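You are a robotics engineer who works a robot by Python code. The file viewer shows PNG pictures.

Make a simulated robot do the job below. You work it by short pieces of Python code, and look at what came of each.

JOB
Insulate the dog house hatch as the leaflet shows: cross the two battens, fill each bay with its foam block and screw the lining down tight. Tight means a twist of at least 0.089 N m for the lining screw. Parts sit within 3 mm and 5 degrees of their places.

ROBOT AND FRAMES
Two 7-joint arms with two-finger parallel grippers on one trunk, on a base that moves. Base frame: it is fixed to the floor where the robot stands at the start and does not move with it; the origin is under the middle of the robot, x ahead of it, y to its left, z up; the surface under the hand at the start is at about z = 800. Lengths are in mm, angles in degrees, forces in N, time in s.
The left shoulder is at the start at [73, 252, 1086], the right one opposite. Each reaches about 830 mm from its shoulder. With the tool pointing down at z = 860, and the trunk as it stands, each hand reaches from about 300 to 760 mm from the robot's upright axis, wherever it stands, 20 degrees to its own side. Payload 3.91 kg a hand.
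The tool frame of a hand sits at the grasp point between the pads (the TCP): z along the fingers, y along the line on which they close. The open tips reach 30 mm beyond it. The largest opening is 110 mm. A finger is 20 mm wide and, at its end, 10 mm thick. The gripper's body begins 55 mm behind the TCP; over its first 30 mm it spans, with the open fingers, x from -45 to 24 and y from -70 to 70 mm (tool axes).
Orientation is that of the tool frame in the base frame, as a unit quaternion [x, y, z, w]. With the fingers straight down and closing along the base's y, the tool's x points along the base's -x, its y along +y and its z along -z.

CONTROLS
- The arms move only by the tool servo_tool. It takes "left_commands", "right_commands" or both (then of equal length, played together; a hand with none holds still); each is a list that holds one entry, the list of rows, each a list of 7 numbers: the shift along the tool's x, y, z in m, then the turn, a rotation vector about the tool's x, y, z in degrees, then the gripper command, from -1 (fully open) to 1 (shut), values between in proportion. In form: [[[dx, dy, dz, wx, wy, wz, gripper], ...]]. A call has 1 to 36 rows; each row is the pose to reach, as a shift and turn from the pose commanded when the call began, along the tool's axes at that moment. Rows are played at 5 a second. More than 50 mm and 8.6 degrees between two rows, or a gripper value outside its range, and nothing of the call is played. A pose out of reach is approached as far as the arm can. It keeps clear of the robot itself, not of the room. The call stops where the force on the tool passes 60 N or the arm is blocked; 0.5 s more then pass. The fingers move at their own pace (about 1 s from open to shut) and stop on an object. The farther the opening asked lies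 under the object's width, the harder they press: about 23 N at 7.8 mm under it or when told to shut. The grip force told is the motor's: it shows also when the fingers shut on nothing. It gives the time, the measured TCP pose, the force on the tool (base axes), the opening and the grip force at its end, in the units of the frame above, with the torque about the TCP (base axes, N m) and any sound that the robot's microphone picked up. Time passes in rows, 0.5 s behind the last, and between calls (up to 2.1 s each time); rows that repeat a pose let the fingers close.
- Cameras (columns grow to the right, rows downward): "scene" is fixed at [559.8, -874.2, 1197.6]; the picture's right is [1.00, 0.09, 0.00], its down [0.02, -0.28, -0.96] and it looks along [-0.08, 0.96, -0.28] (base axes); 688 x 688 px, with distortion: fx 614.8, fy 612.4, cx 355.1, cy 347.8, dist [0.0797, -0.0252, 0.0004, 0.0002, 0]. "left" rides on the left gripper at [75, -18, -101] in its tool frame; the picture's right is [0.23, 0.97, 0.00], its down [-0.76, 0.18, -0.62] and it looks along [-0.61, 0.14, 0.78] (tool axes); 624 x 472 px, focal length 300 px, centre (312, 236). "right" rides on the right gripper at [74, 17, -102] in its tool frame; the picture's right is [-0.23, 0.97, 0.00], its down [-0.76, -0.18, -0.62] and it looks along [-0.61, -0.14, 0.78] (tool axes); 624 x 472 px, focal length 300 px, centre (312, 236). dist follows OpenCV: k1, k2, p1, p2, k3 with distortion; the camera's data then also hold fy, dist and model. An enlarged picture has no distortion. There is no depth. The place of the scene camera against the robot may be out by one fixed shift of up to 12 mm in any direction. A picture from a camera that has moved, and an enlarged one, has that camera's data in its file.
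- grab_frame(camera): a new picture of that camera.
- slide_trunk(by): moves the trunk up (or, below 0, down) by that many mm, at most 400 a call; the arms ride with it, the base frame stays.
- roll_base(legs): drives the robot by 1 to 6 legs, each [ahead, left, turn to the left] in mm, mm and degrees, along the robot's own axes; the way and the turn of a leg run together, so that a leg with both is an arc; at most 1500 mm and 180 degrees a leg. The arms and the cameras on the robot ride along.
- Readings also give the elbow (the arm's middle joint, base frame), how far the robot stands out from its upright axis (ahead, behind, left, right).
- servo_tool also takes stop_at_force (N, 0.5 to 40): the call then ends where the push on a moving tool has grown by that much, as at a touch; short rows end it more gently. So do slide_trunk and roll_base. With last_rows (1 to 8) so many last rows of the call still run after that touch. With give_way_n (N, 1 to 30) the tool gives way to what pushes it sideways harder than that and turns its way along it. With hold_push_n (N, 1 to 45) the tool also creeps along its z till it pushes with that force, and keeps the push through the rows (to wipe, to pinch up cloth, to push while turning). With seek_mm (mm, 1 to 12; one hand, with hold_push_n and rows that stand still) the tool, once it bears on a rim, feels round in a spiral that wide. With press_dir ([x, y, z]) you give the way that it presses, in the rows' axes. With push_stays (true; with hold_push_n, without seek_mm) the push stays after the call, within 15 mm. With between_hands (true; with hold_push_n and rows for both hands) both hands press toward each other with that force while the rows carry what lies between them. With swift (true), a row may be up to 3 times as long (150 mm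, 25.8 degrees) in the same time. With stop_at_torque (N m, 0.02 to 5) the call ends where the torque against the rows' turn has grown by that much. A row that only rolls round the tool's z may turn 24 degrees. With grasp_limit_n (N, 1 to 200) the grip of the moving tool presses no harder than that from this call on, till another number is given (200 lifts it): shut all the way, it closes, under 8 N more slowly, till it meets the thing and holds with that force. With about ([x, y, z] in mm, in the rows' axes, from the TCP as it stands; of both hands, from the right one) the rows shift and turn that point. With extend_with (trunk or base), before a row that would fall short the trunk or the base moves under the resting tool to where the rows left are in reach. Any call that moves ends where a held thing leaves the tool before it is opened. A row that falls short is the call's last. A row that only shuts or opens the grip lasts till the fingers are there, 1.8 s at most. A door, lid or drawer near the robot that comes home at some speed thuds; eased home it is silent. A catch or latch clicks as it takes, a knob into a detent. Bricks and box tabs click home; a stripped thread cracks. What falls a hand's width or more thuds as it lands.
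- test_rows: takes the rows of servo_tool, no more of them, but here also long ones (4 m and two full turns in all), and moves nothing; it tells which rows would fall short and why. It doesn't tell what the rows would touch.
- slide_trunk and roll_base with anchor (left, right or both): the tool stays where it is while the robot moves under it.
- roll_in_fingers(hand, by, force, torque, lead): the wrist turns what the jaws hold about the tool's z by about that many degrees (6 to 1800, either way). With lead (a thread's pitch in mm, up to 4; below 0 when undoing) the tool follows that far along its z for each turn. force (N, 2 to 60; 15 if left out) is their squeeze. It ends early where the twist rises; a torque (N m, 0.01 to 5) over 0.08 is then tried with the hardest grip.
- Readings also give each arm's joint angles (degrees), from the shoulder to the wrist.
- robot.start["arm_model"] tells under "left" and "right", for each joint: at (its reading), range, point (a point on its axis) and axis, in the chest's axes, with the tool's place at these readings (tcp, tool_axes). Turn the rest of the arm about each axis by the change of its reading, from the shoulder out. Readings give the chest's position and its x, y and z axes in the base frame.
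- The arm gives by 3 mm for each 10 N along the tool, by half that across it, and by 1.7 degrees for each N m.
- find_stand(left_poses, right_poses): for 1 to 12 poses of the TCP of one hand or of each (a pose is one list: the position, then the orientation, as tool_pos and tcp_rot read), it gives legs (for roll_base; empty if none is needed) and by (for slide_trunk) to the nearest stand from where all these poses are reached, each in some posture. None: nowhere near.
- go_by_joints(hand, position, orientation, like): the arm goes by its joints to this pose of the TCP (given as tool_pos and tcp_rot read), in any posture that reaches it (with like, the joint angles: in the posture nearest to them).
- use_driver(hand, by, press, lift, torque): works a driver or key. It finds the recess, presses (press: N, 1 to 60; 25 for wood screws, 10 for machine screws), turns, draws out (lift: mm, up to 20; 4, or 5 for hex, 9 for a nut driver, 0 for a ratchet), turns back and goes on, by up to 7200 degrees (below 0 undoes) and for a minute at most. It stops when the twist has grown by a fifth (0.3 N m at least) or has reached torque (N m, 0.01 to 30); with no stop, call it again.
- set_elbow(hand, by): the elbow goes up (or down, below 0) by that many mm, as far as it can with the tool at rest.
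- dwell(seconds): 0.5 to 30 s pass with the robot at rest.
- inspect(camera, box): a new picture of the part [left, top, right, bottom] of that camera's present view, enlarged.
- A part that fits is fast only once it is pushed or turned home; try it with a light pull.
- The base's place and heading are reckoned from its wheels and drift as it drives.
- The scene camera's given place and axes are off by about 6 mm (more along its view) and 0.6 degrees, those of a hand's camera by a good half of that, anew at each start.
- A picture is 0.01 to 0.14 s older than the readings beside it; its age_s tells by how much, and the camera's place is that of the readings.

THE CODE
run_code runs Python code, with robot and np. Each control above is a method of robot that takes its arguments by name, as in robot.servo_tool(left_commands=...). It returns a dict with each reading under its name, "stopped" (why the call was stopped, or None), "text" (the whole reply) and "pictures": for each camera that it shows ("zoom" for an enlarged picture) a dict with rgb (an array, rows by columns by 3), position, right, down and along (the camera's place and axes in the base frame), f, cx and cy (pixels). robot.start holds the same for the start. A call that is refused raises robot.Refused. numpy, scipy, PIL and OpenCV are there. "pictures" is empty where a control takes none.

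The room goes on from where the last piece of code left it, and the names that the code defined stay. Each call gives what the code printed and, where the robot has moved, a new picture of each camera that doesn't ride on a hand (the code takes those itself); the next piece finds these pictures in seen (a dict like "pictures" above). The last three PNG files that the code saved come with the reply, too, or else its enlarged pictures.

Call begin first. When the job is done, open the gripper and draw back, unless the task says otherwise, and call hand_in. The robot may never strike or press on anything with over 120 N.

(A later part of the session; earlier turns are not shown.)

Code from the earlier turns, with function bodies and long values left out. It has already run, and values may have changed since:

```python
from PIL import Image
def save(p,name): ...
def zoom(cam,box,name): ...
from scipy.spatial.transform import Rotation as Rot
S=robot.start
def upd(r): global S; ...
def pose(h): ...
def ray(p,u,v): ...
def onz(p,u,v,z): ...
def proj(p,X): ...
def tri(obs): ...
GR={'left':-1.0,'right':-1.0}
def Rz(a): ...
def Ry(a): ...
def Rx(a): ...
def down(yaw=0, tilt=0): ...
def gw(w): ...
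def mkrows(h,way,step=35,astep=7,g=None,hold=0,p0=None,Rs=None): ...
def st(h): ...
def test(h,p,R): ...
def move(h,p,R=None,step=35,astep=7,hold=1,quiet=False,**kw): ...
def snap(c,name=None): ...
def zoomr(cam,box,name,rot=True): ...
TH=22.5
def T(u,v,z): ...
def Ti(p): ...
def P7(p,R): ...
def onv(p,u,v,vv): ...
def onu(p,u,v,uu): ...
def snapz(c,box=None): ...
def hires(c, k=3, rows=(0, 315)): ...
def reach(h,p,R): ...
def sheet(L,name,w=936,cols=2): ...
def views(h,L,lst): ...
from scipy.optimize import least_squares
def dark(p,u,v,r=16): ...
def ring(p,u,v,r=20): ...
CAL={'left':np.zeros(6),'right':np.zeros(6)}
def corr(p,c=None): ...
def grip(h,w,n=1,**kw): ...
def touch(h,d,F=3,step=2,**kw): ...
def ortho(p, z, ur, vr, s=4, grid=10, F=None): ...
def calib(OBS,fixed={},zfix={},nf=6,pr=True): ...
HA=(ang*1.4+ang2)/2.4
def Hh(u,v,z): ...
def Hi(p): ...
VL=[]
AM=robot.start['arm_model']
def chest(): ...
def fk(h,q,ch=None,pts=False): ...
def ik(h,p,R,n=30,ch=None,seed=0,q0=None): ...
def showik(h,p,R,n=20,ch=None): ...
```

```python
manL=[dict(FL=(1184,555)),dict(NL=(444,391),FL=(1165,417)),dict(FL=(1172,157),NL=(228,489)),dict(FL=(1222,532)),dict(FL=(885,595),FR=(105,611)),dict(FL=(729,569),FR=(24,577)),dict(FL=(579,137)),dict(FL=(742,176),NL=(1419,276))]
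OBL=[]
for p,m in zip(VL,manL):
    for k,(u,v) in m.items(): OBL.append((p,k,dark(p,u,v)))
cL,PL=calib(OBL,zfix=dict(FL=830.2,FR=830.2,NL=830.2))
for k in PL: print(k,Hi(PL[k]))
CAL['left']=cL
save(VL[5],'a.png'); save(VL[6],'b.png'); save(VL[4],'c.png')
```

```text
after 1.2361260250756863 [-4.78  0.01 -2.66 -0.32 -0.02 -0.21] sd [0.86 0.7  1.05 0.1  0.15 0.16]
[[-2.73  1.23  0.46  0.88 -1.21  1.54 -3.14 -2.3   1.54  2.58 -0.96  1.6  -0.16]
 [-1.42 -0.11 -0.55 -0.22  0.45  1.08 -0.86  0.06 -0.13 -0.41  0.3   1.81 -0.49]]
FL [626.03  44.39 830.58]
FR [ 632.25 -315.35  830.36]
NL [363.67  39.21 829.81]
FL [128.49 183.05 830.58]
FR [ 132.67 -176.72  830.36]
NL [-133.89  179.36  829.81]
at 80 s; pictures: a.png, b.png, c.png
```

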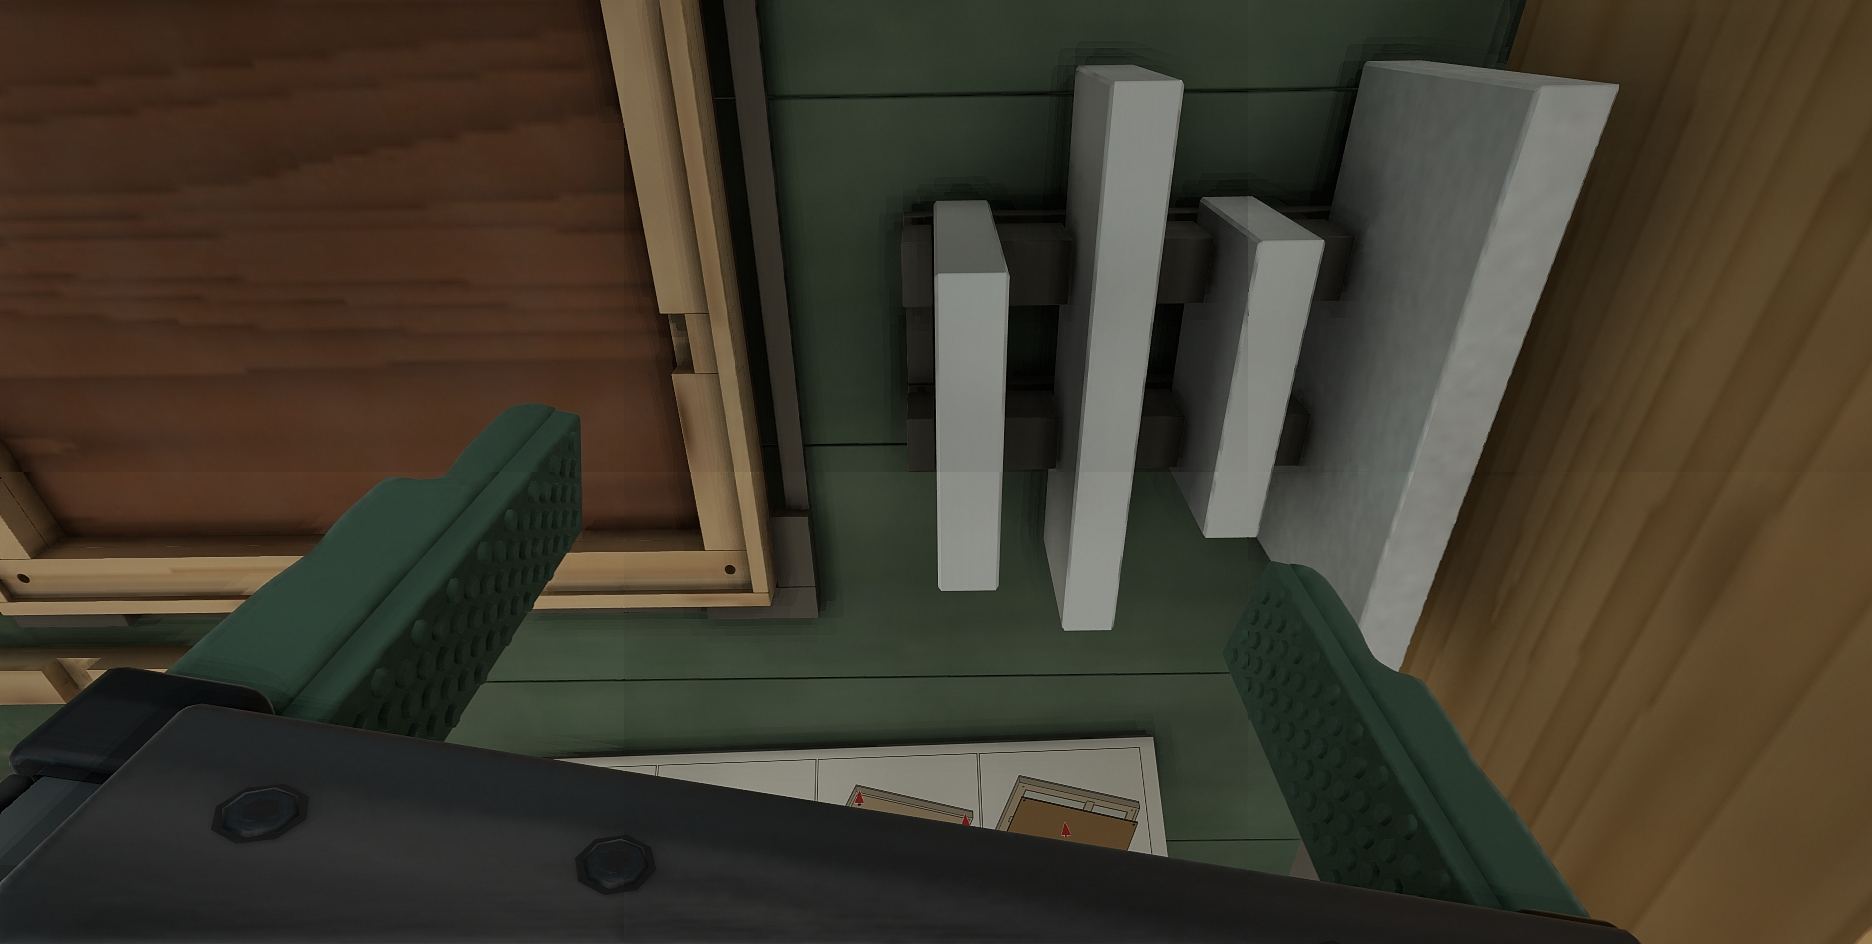

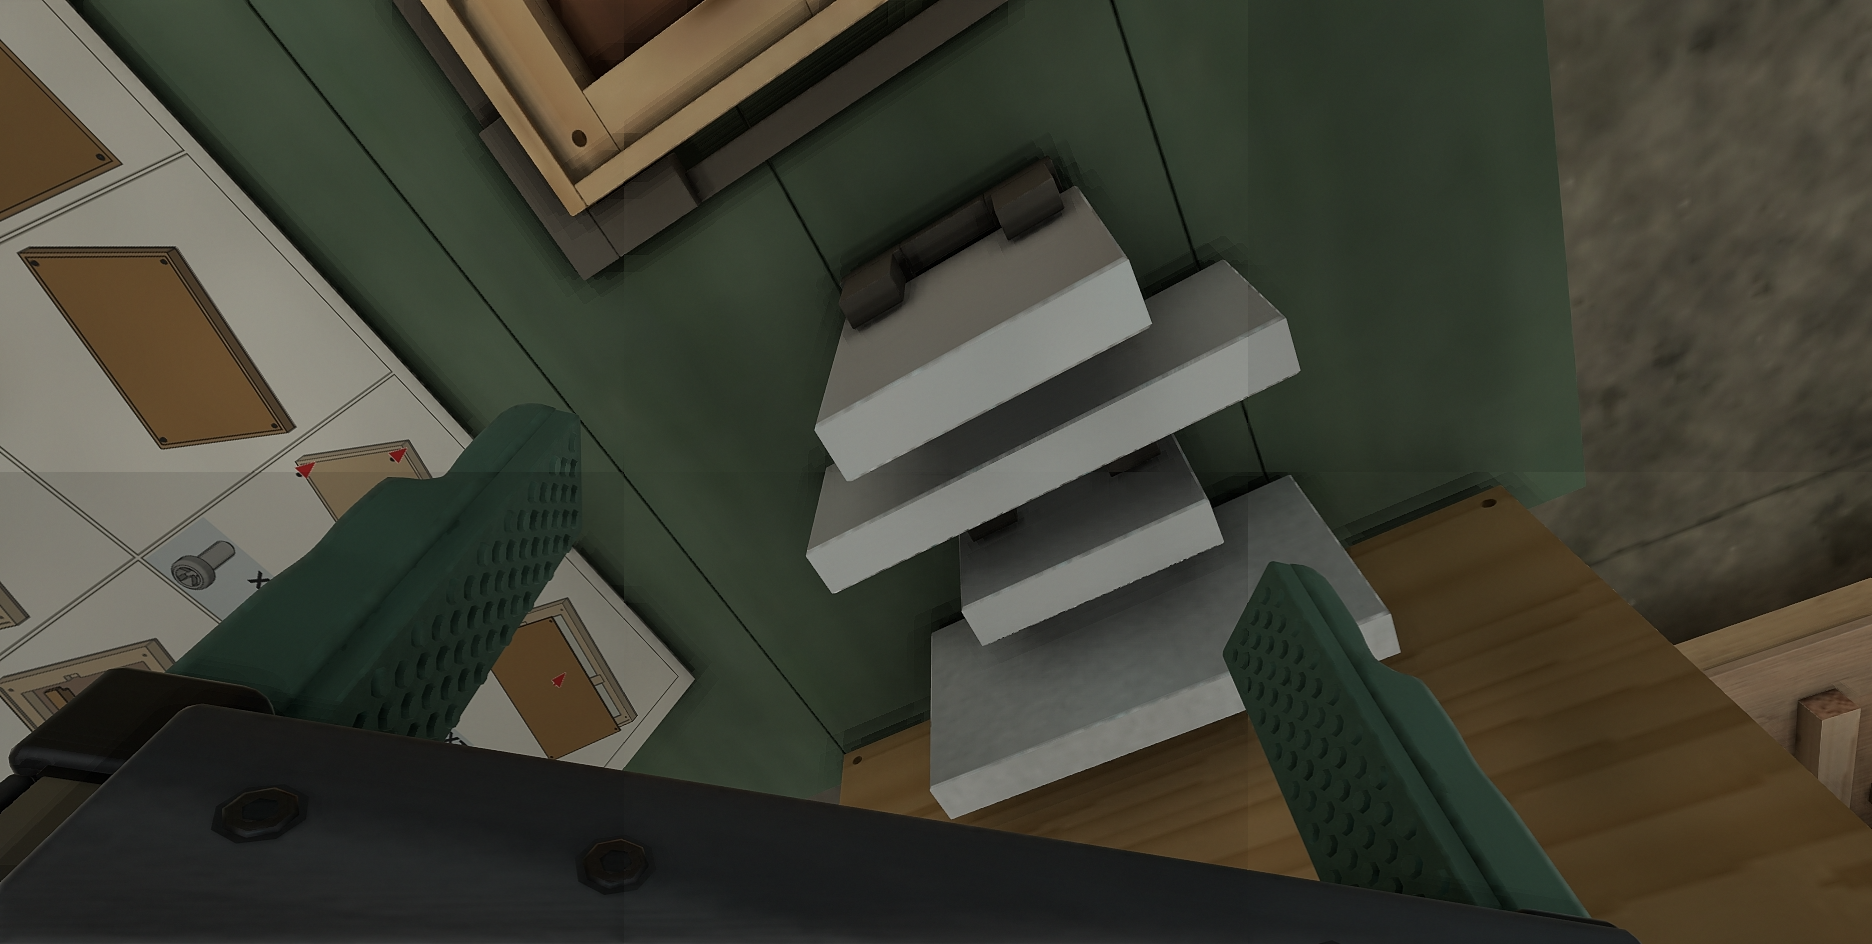

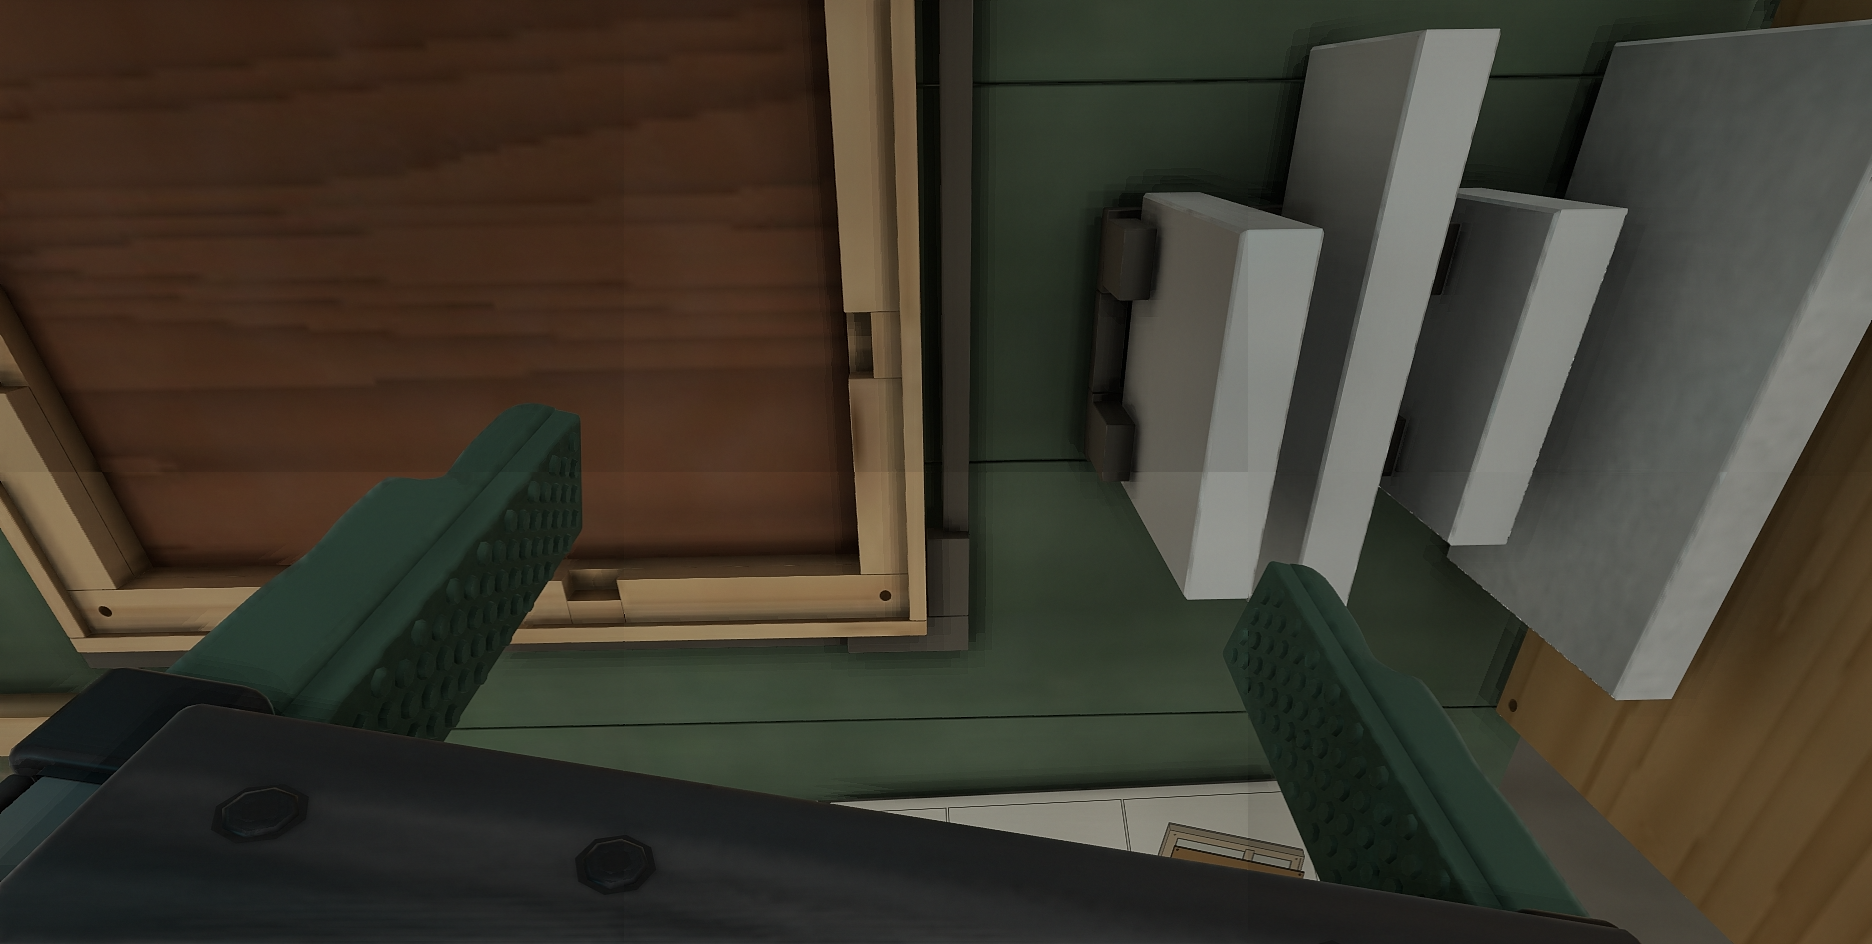

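```python
a,b,c=corr(VL[5]),corr(VL[6]),corr(VL[4])
FO={}
for nm,o in dict(
 A_nr=[(a,935,273),(b,1130,259),(c,1240,230)],A_nl=[(a,1009,273),(b,1152,323),(c,1323,229)],A_fr=[(a,938,591),(b,814,429),(c,1185,599)],A_fl=[(a,999,590),(b,848,482)],A_nrb=[(a,934,201),(b,1078,185),(c,1145,193)],
 B_nr=[(a,1111,81),(b,1287,318),(c,1424,30)],B_nl=[(a,1184,81),(b,1300,371),(c,1500,29)],B_fr=[(a,1062,631),(b,806,555)],B_fl=[(a,1114,630),(b,833,594)],B_nrb=[(a,1076,66),(b,1226,260),(c,1310,47)],
 C_nr=[(a,1257,240),(b,1209,501),(c,1556,210)],C_nl=[(a,1325,240),(b,1224,543),(c,1628,209)],C_fr=[(a,1205,538),(b,961,611),(c,1450,546)],C_fl=[(a,1257,537),(b,983,646),(c,1507,544)],
 D_nr=[(a,1538,86),(b,1392,614)],D_nl=[(a,1619,85),(b,1400,652)],D_fr=[(b,930,790),(c,1615,700)],D_fl=[(b,953,819),(c,1673,698)],D_nrb=[(a,1365,62),(b,1293,475),(c,1615,43)],
 lin_hole_f=[(b,857,761),(c,1512,706)],lin_f=[(b,844,753),(c,1496,707)]).items():
    X,e=tri(o); FO[nm]=X; print(nm,Hi(X),e)
print(Hi(onz(b,1502,485,801)))
```

```text
A_nr [-34.72 286.23 942.56] [0.74, 0.61, 0.29]
A_nl [-34.68 308.19 941.22] [0.35, 0.72, 0.83]
A_fr [ 74.61 287.46 943.89] [0.76, 0.58, 0.56]
A_fl [ 76.12 310.14 939.54] [0.03, 0.03]
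A_nrb [-34.97 286.46 821.65] [0.73, 0.67, 1.01]
B_nr [-79.72 339.61 905.62] [0.99, 0.5, 0.53]
B_nl [-79.98 361.95 902.68] [0.45, 0.57, 0.73]
B_fr [117.98 342.03 904.64] [0.29, 0.29]
B_fl [119.91 365.51 900.36] [0.18, 0.18]
B_nrb [-79.7  339.68 821.81] [0.66, 0.18, 0.49]
C_nr [-36.21 393.68 905.44] [1.27, 0.82, 0.46]
C_nl [-36.22 416.6  903.62] [0.76, 0.52, 0.79]
C_fr [ 73.68 396.72 904.08] [0.66, 0.62, 0.94]
C_fl [ 73.12 417.82 904.15] [0.54, 0.85, 1.06]
D_nr [-81.28 447.55 944.65] [0.81, 0.81]
D_nl [-81.63 471.22 940.73] [0.29, 0.29]
D_fr [115.26 448.12 947.52] [0.74, 0.74]
D_fl [113.69 467.45 949.09] [0.77, 0.77]
D_nrb [-81.21 446.52 824.87] [0.55, 0.19, 0.71]
lin_hole_f [190.75 499.6  839.32] [0.6, 0.6]
lin_f [203.72 504.95 821.11] [1.49, 1.49]
[-179.45  515.16  801.  ]
at 80 s; pictures: none, as the robot has not moved
```

```python
GR['right']=gw(50)
move('right',T(705.5,-387,940),down(TH-90+0.35))
move('right',T(705.5,-387,880),down(TH-90+0.35),hold=3)
G=hires('right'); save(G,'a.png')
def toolF(h='right',p=None):
    tp,tR=(p['tp'],p['tR']) if p is not None else pose(h)
    return lambda X: tR.T@(np.array(X)-tp)
Image.fromarray(ortho(G,824.5,(620,790),(-480,-290),s=6,grid=5)).save('b.png')
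print(Ti(pose('right')[0]),Ti(S['right_elbow']))
```

```text
right pos [798.6 -88.9 941.1] z [ 0.01  0.   -1.  ] y [0.92 0.39 0.01] F [0.5, 0.0, -0.5] M [0.0, 0.03, 0.0] w 50.2 gf 0.1 J [135.6, 44.7, -102.9, 95.6, -80.1, 86.3, -40.0] stop None
right pos [800.4 -87.4 880.4] z [-0. -0. -1.] y [ 0.92  0.39 -0.  ] F [0.1, 0.3, 0.6] M [-0.02, 0.02, 0.0] w 50.2 gf 0.0 J [129.6, 43.7, -105.5, 94.6, -84.0, 80.3, -40.1] stop None
[ 706.03 -387.05  880.4 ] [ 490.3  -604.22 1116.8 ]
at 84 s; pictures: scene, a.png, b.png
```

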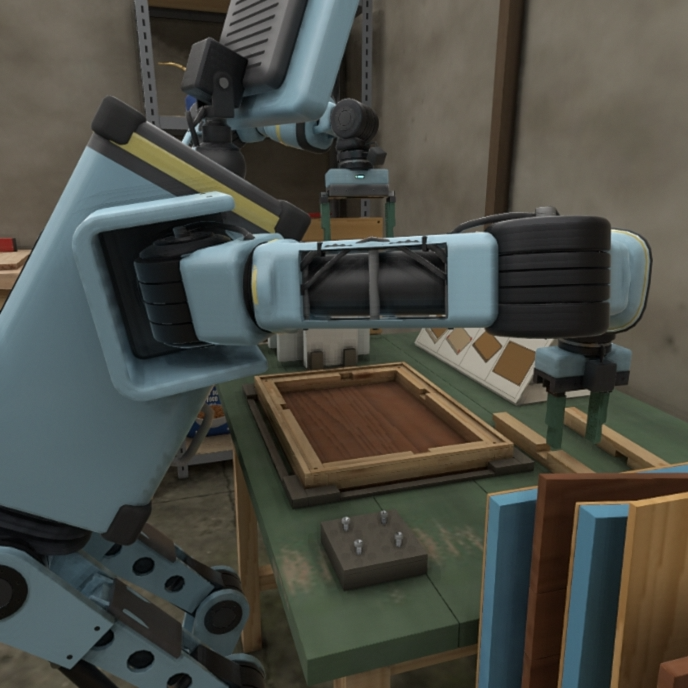

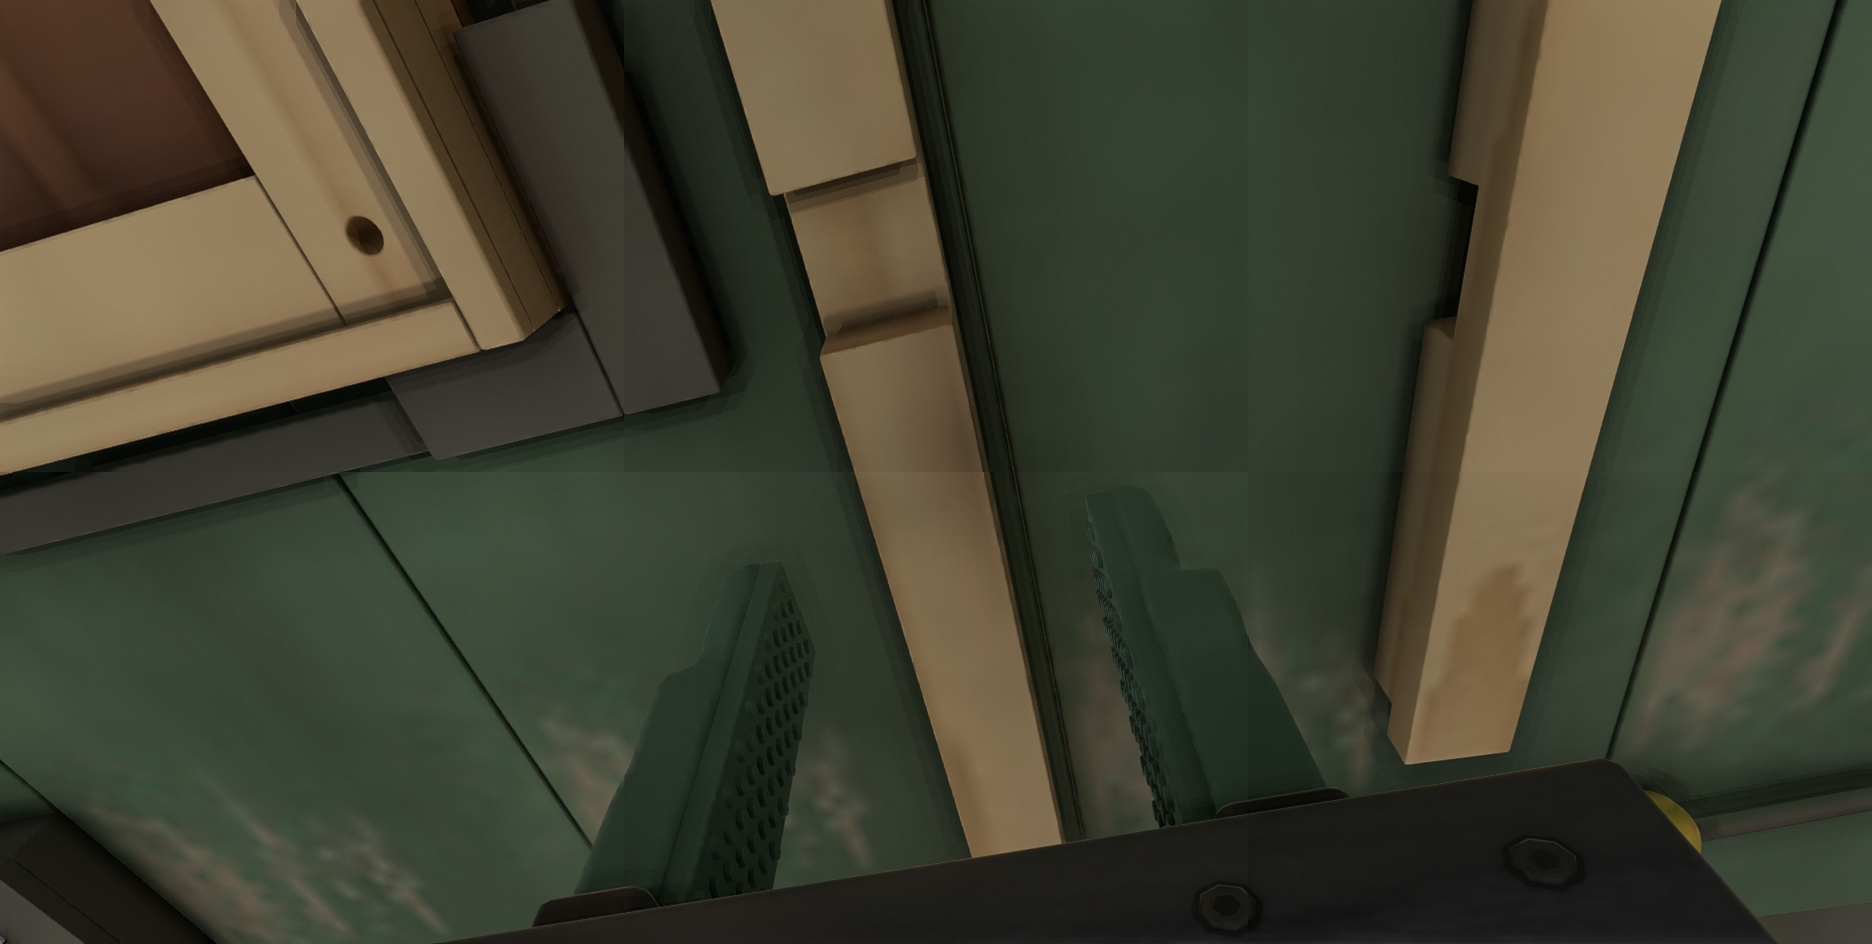

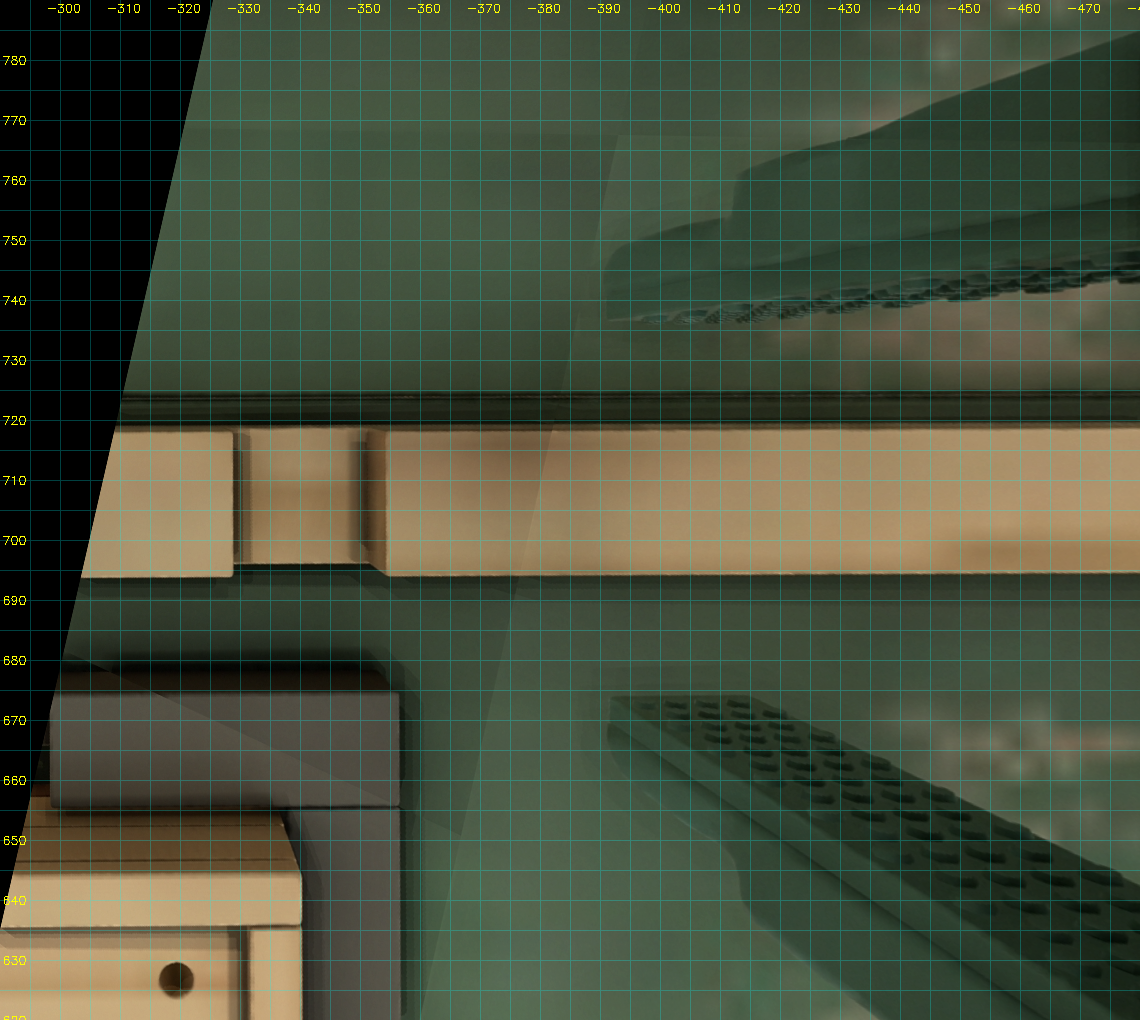

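```python
def err(h,p,R):
    pp,RR=pose(h); return np.array(p)-pp, np.degrees(Rot.from_matrix(R@RR.T).as_rotvec())
def goto(h,p,R,tol=0.5,atol=0.15,n=3,quiet=False,**kw):
    r=move(h,p,R,hold=2,quiet=True,**kw)
    for i in range(n):
        e,a=err(h,p,R)
        if r['stopped'] or (np.linalg.norm(e)<tol and np.linalg.norm(a)<atol): break
        r=move(h,p,R,hold=2,quiet=True,**kw)
    e,a=err(h,p,R)
    if not quiet: print(h,'H',Hi(pose(h)[0]),'err',Rz(-HA)@e,Rz(-HA)@a,'F',Rz(-HA)@S[h+'_wrist_force'],'M',Rz(-HA)@S[h+'_moment'],'w',S[h+'_width'],'J',np.round(S[h+'_joint angles']),r['stopped'])
    return r
Rg=down(TH-90+0.3)
goto('right',T(706.3,-386.7,850),Rg)
goto('right',T(706.3,-386.7,836),Rg,stop_at_force=8)
grip('right',-1,3)
print(Ti(pose('right')[0]))
goto('right',T(706.3,-386.7,900),Rg,n=0)
G=hires('right'); save(G,'a.png')
```

```text
right H [ 206.44 -248.67  849.6 ] err [-0.12  0.19  0.4 ] [ 0.03 -0.25 -0.3 ] F [-0.01  0.22 -0.3 ] M [ 0.03 -0.02 -0.05] w 50.2 J [ 126.   44. -106.   94.  -86.   78.  -40.] None
right H [ 206.41 -248.22  835.6 ] err [-0.09 -0.26  0.4 ] [ 0.16 -0.03 -0.04] F [-0.12 -0.28  0.3 ] M [ 0.01  0.01 -0.02] w 50.2 J [ 125.   43. -107.   94.  -88.   76.  -39.] None
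right pos [800.5 -86.7 835.6] z [-0. -0. -1.] y [ 0.92  0.39 -0.  ] F [0.1, -0.1, 0.2] M [0.02, -0.03, 0.0] w 23.1 gf 23.4 J [125.1, 43.3, -106.6, 94.3, -87.8, 76.5, -39.1] stop None
[ 706.39 -386.44  835.6 ]
right H [ 207.6  -249.27  903.2 ] err [-1.28  0.78 -3.2 ] [-0.25 -0.03 -0.2 ] F [ 0.09  0.72 -1.2 ] M [-0.01  0.02 -0.03] w 23.1 J [ 131.   44. -104.   95.  -83.   82.  -40.] None
at 93 s; pictures: scene, a.png
```

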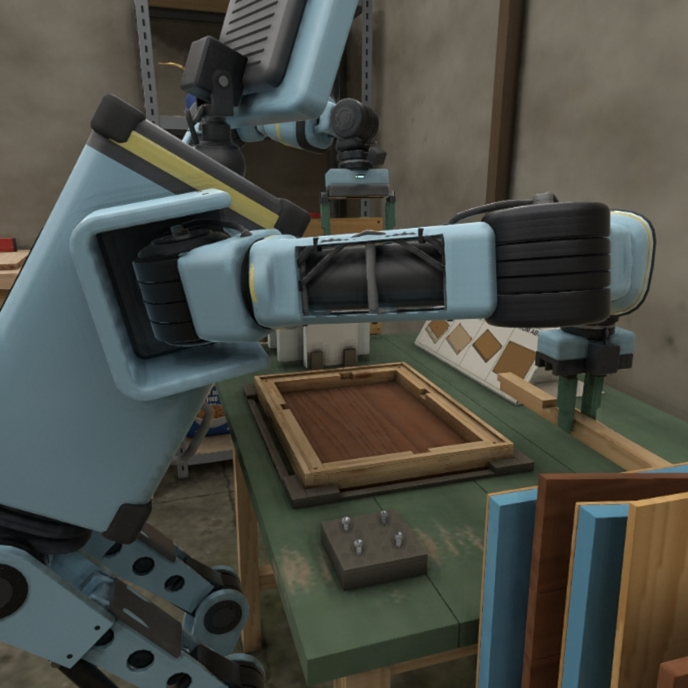

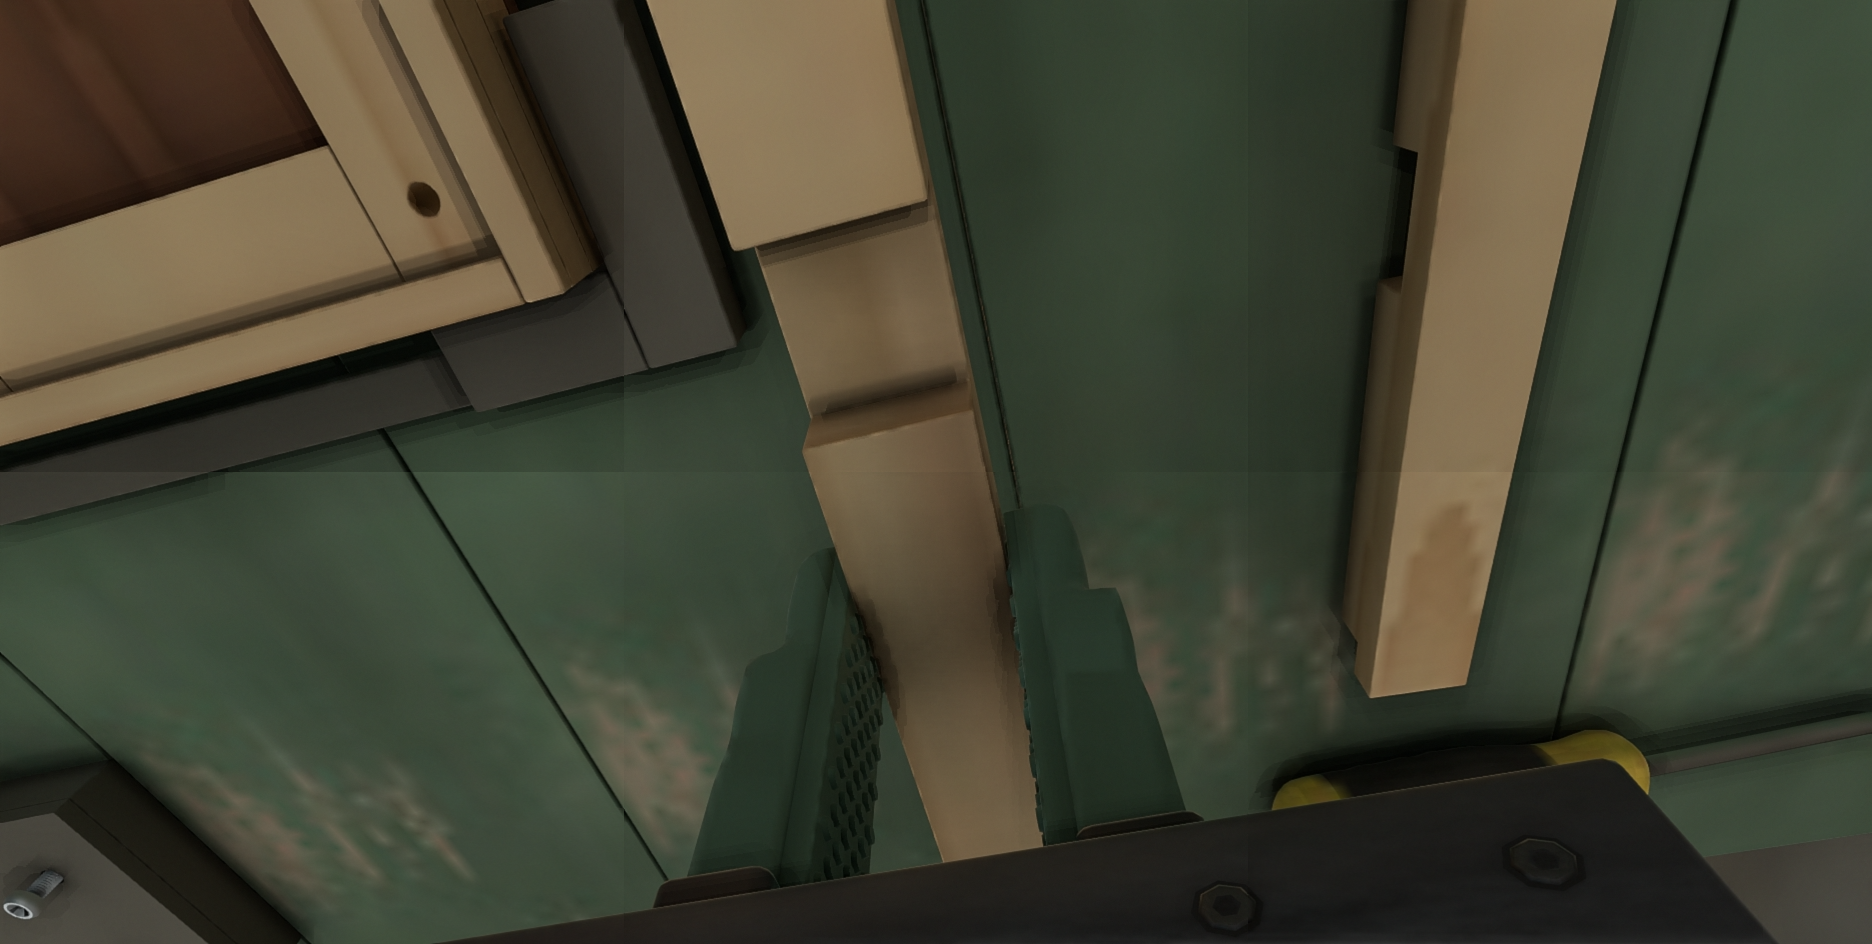

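```python
Rg=down(HA-90)
print(reach('right',Hh(20,0,900),Rg))
move('right',Hh(20,0,900),Rg,step=25)
goto('right',Hh(19.8,0,872),Rg)
G=hires('right'); save(G,'a.png')
zt=pose('right')[0][2]-11.3
i1=ortho(G,830.2,(-150,150),(-120,100),s=4,grid=10,F=Hh); i2=ortho(G,zt,(-150,150),(-120,100),s=4,grid=10,F=Hh)
Image.fromarray(np.hstack([i1,i2])).save('b.png')
```

```text
(True, 'every row is in reach')
right pos [529.8  69.4 899.1] z [-0.  0. -1.] y [0.92 0.39 0.  ] F [-0.7, -0.4, -1.1] M [-0.02, -0.02, 0.04] w 23.1 gf 22.9 J [131.7, 13.4, -99.7, 117.1, -83.6, 78.7, 12.9] stop None
right H [ 18.97  -1.17 871.6 ] err [0.83 1.17 0.4 ] [-0.03 -0.16 -0.02] F [-0.35 -0.07 -1.2 ] M [0.   0.03 0.02] w 23.1 J [ 130.   13. -103.  117.  -87.   76.   13.] None
at 99 s; pictures: scene, a.png, b.png
```

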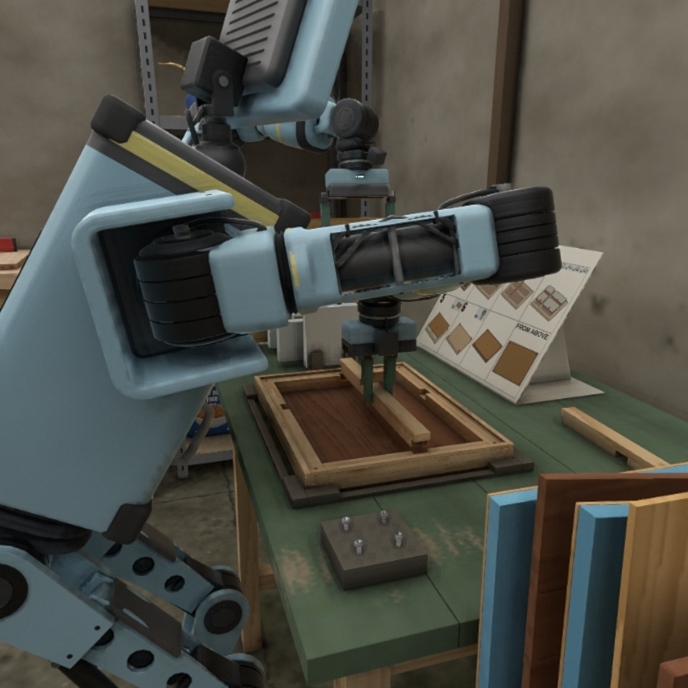

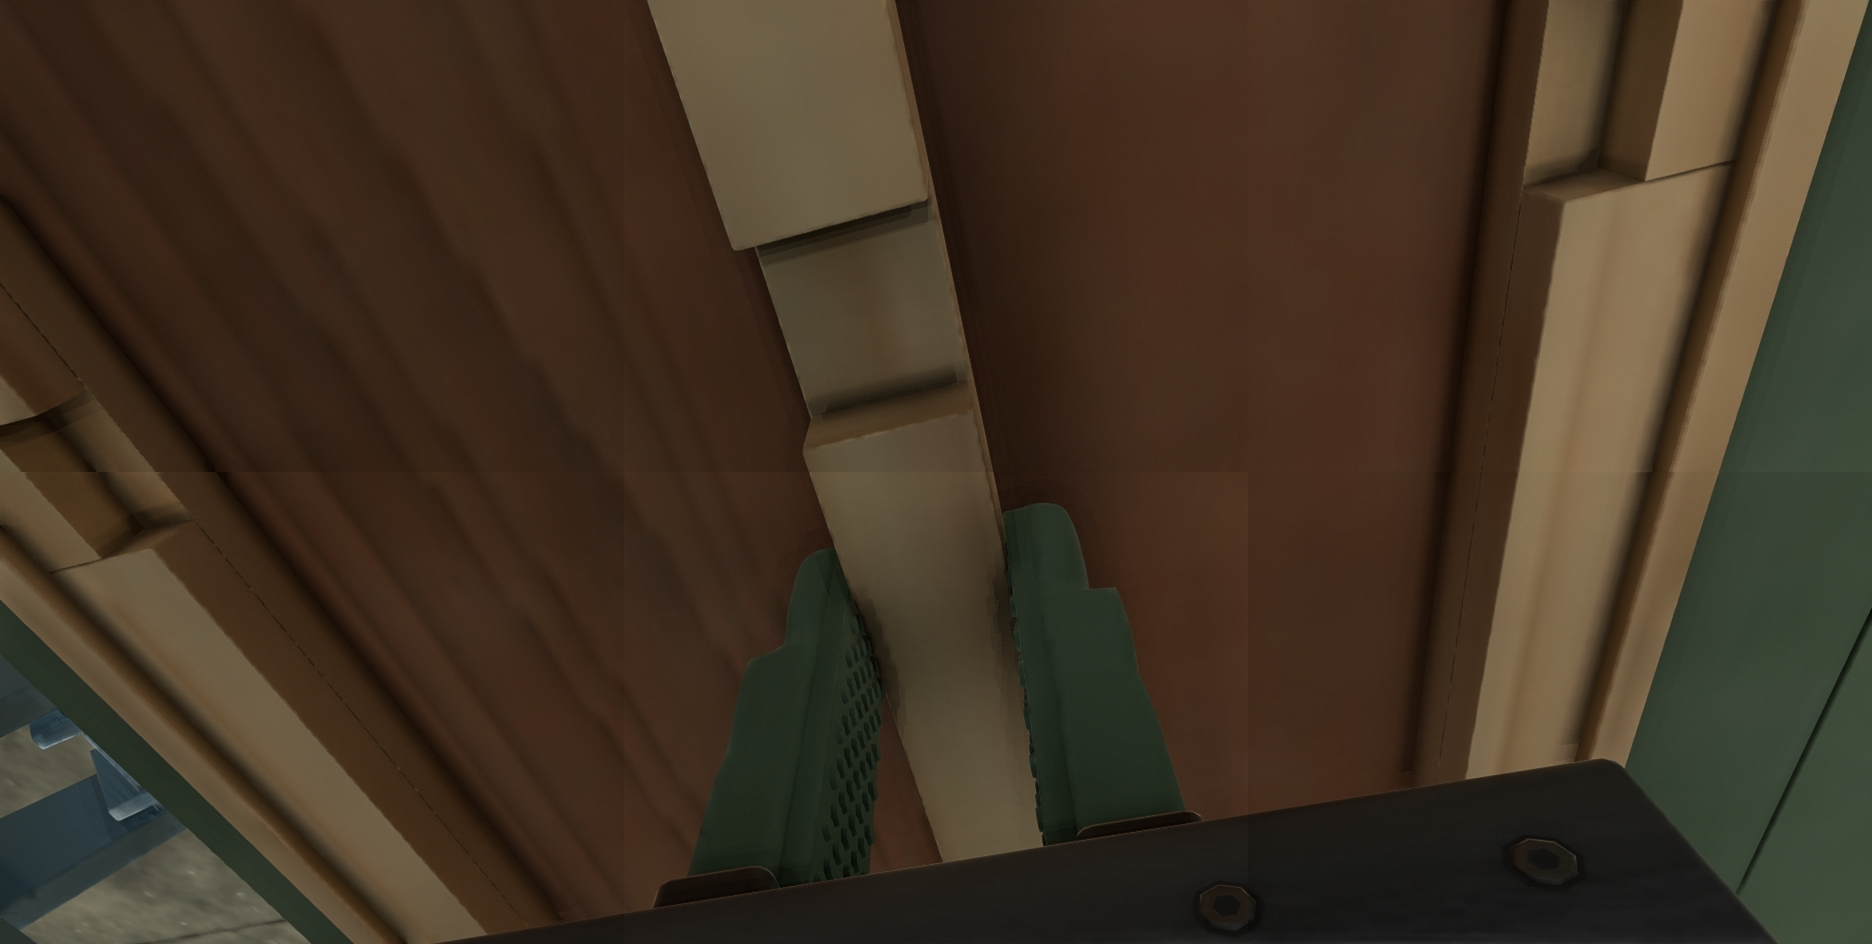

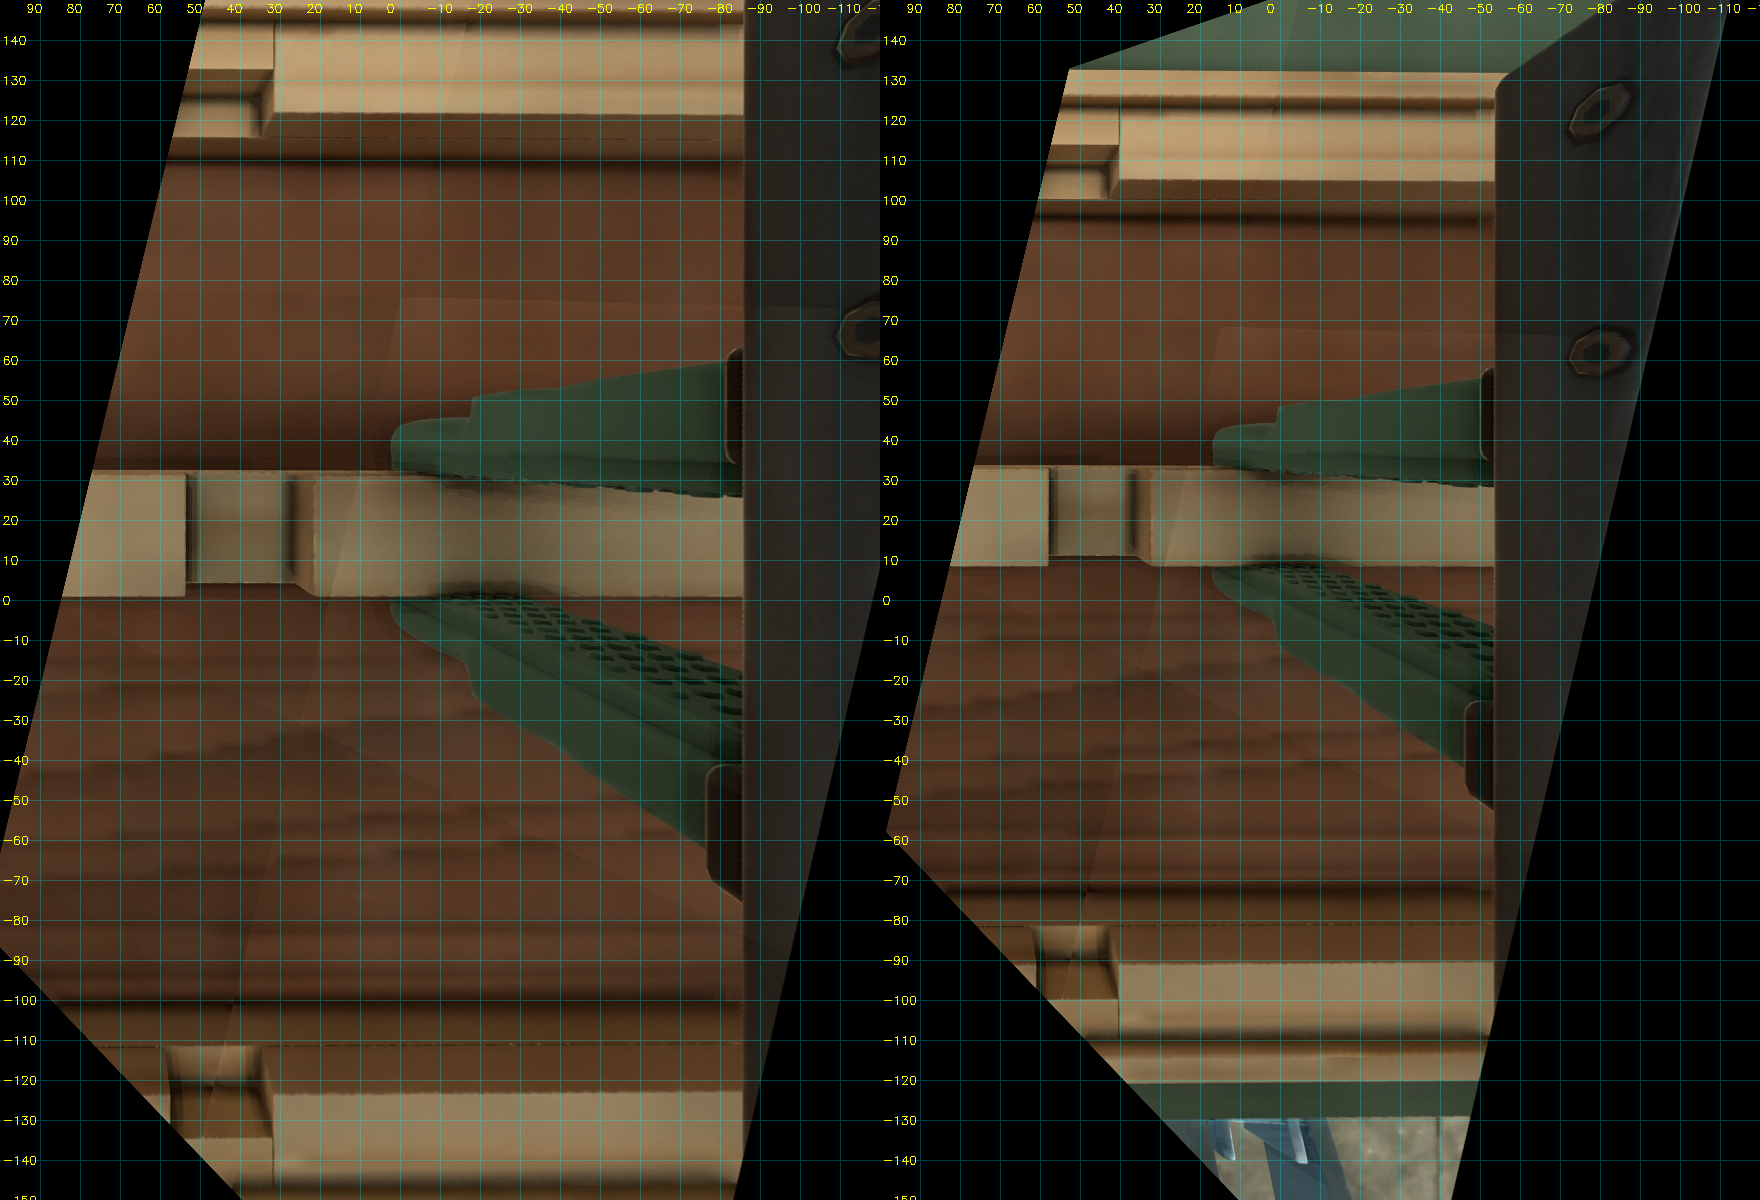

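```python
print(reach('left',Hh(5,215,1060),down(HA-90)))
move('left',Hh(20,235,1100),down(HA-30),quiet=True)
move('left',Hh(35,215,1030),down(HA-90),hold=3)
def zat(c,X,half=25,name=None):
    p=corr(snapz(c)); 
    if c=='scene':
        K=np.array([[p['f'],0,p['cx']],[0,p['fy'],p['cy']],[0,0,1]])
    u,v=proj(p,X)[0]
    W,H=(688,688) if c=='scene' else (624,472)
    hw=half*(1 if c=='scene' else 624/472)
    u=np.clip(u,hw,W-hw); v=np.clip(v,half,H-half)
    z=snapz(c,[float(u-hw),float(v-half),float(u+hw),float(v+half)])
    if name: save(z,name)
    return z
zl=zat('left',Hh(20,175,835),39.4,'a.png')
zs=snapz('scene',[360,390,475,505]); save(zs,'b.png')
```

```text
(True, 'every row is in reach')
left pos [ 462.7  274.9 1031.4] z [-0.  0. -1.] y [ 0.92  0.39 -0.  ] F [0.4, -0.9, -0.5] M [0.03, 0.03, -0.02] w 110.1 gf 0.0 J [-21.7, 127.7, 73.1, 127.2, 116.0, -88.0, -19.8] stop None
at 106 s; pictures: scene, a.png, b.png
```

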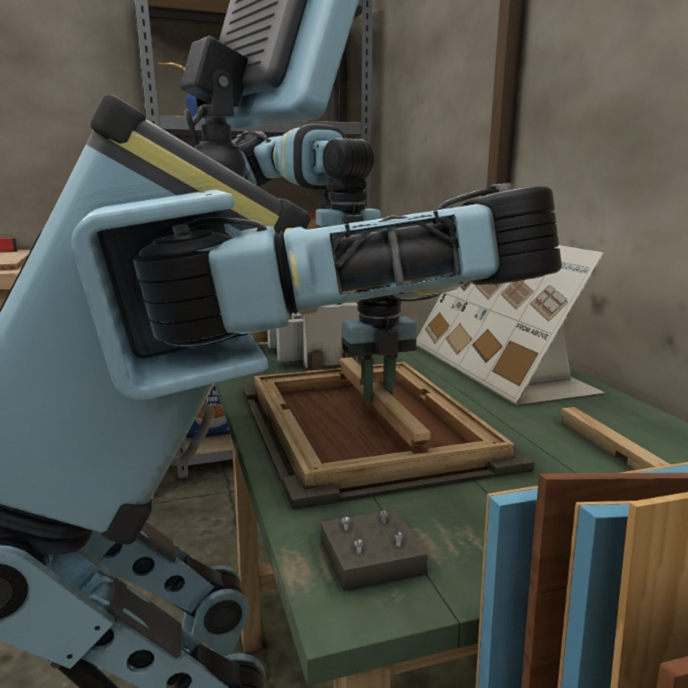

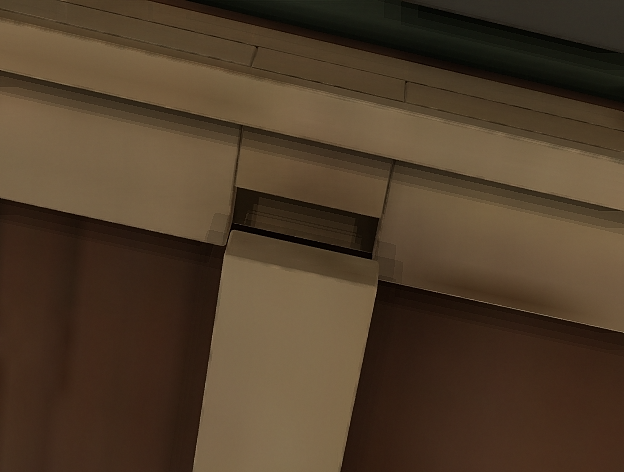

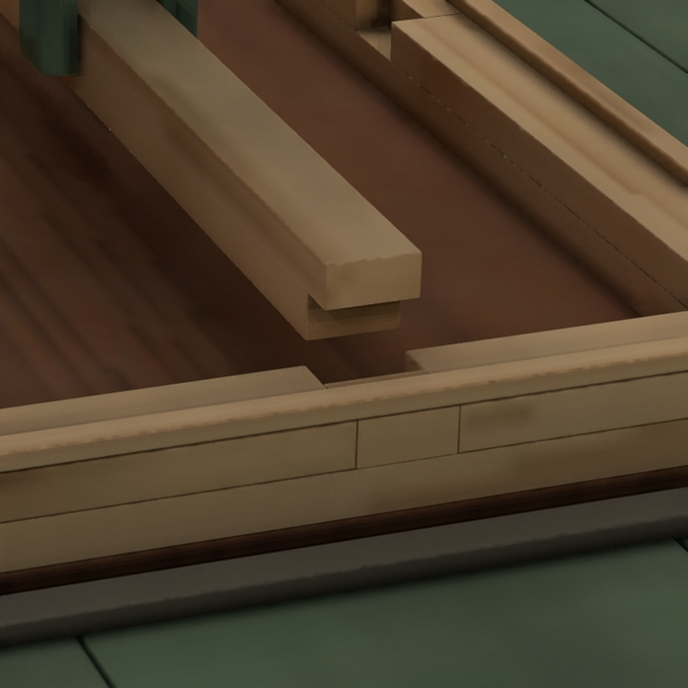

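```python
def rep(h):
    p,R=pose(h); Q=Rz(-HA)
    print(h,'H',Hi(p),'z',Q@R[:,2],'yaw %.2f'%np.degrees(np.arctan2(*(Q@-R[:,0])[[1,0]])),'F',Q@S[h+'_wrist_force'],'M',Q@S[h+'_moment'],'w',S[h+'_width'],'gf',S[h+'_finger_force'],'J',np.round(S[h+'_joint angles']),S['stopped'])
def rel(h,d,rv=(0,0,0),step=10,astep=3,hold=2,quiet=False,piv=None,**kw):
    p,R=pose(h); Q=Rz(HA); D=Rot.from_rotvec(np.radians(Q@np.array(rv,float)))
    d=Q@np.array(d,float)
    if piv is None: way=[(p+d,D.as_matrix()@R)]
    else:
        n=int(max(1,np.ceil(np.linalg.norm(rv)/astep),np.ceil(np.linalg.norm(d)/step))); way=[]
        for i in range(1,n+1):
            Di=Rot.from_rotvec(D.as_rotvec()*i/n).as_matrix(); way.append((piv+Di@(p-piv)+d*i/n,Di@R))
    rows=mkrows(h,way,step if piv is None else 45,astep+1e-6,hold=hold)
    assert len(rows)-hold<=36
    r=upd(robot.servo_tool(**{h+'_commands':[rows[:36]]},**kw))
    if 'sound' in r: print('SOUND',r['sound'])
    extra=[l for l in r['text'].split('\n') if not any(l.startswith(k) for k in ('t:','left_','right_','trunk','robot x','stands','chest')) and 'joints allow' not in l]
    if extra and not quiet: print('  >>',extra)
    if not quiet: rep(h)
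    return r
r=rel('right',[0,0,-15],step=0.8,stop_at_force=4)
zl=zat('left',Hh(20,175,835),39.4,'a.png')
zs=snapz('scene',[360,390,475,505]); save(zs,'b.png')
```

```text
right H [ 19.43  -0.06 855.4 ] z [-0.  0. -1.] yaw -89.98 F [ 1.05  0.43 -1.5 ] M [ 0.01 -0.    0.07] w 23.1 gf 23.4 J [ 128.   12. -104.  116.  -89.   75.   14.] None
at 110 s; pictures: scene, a.png, b.png
```

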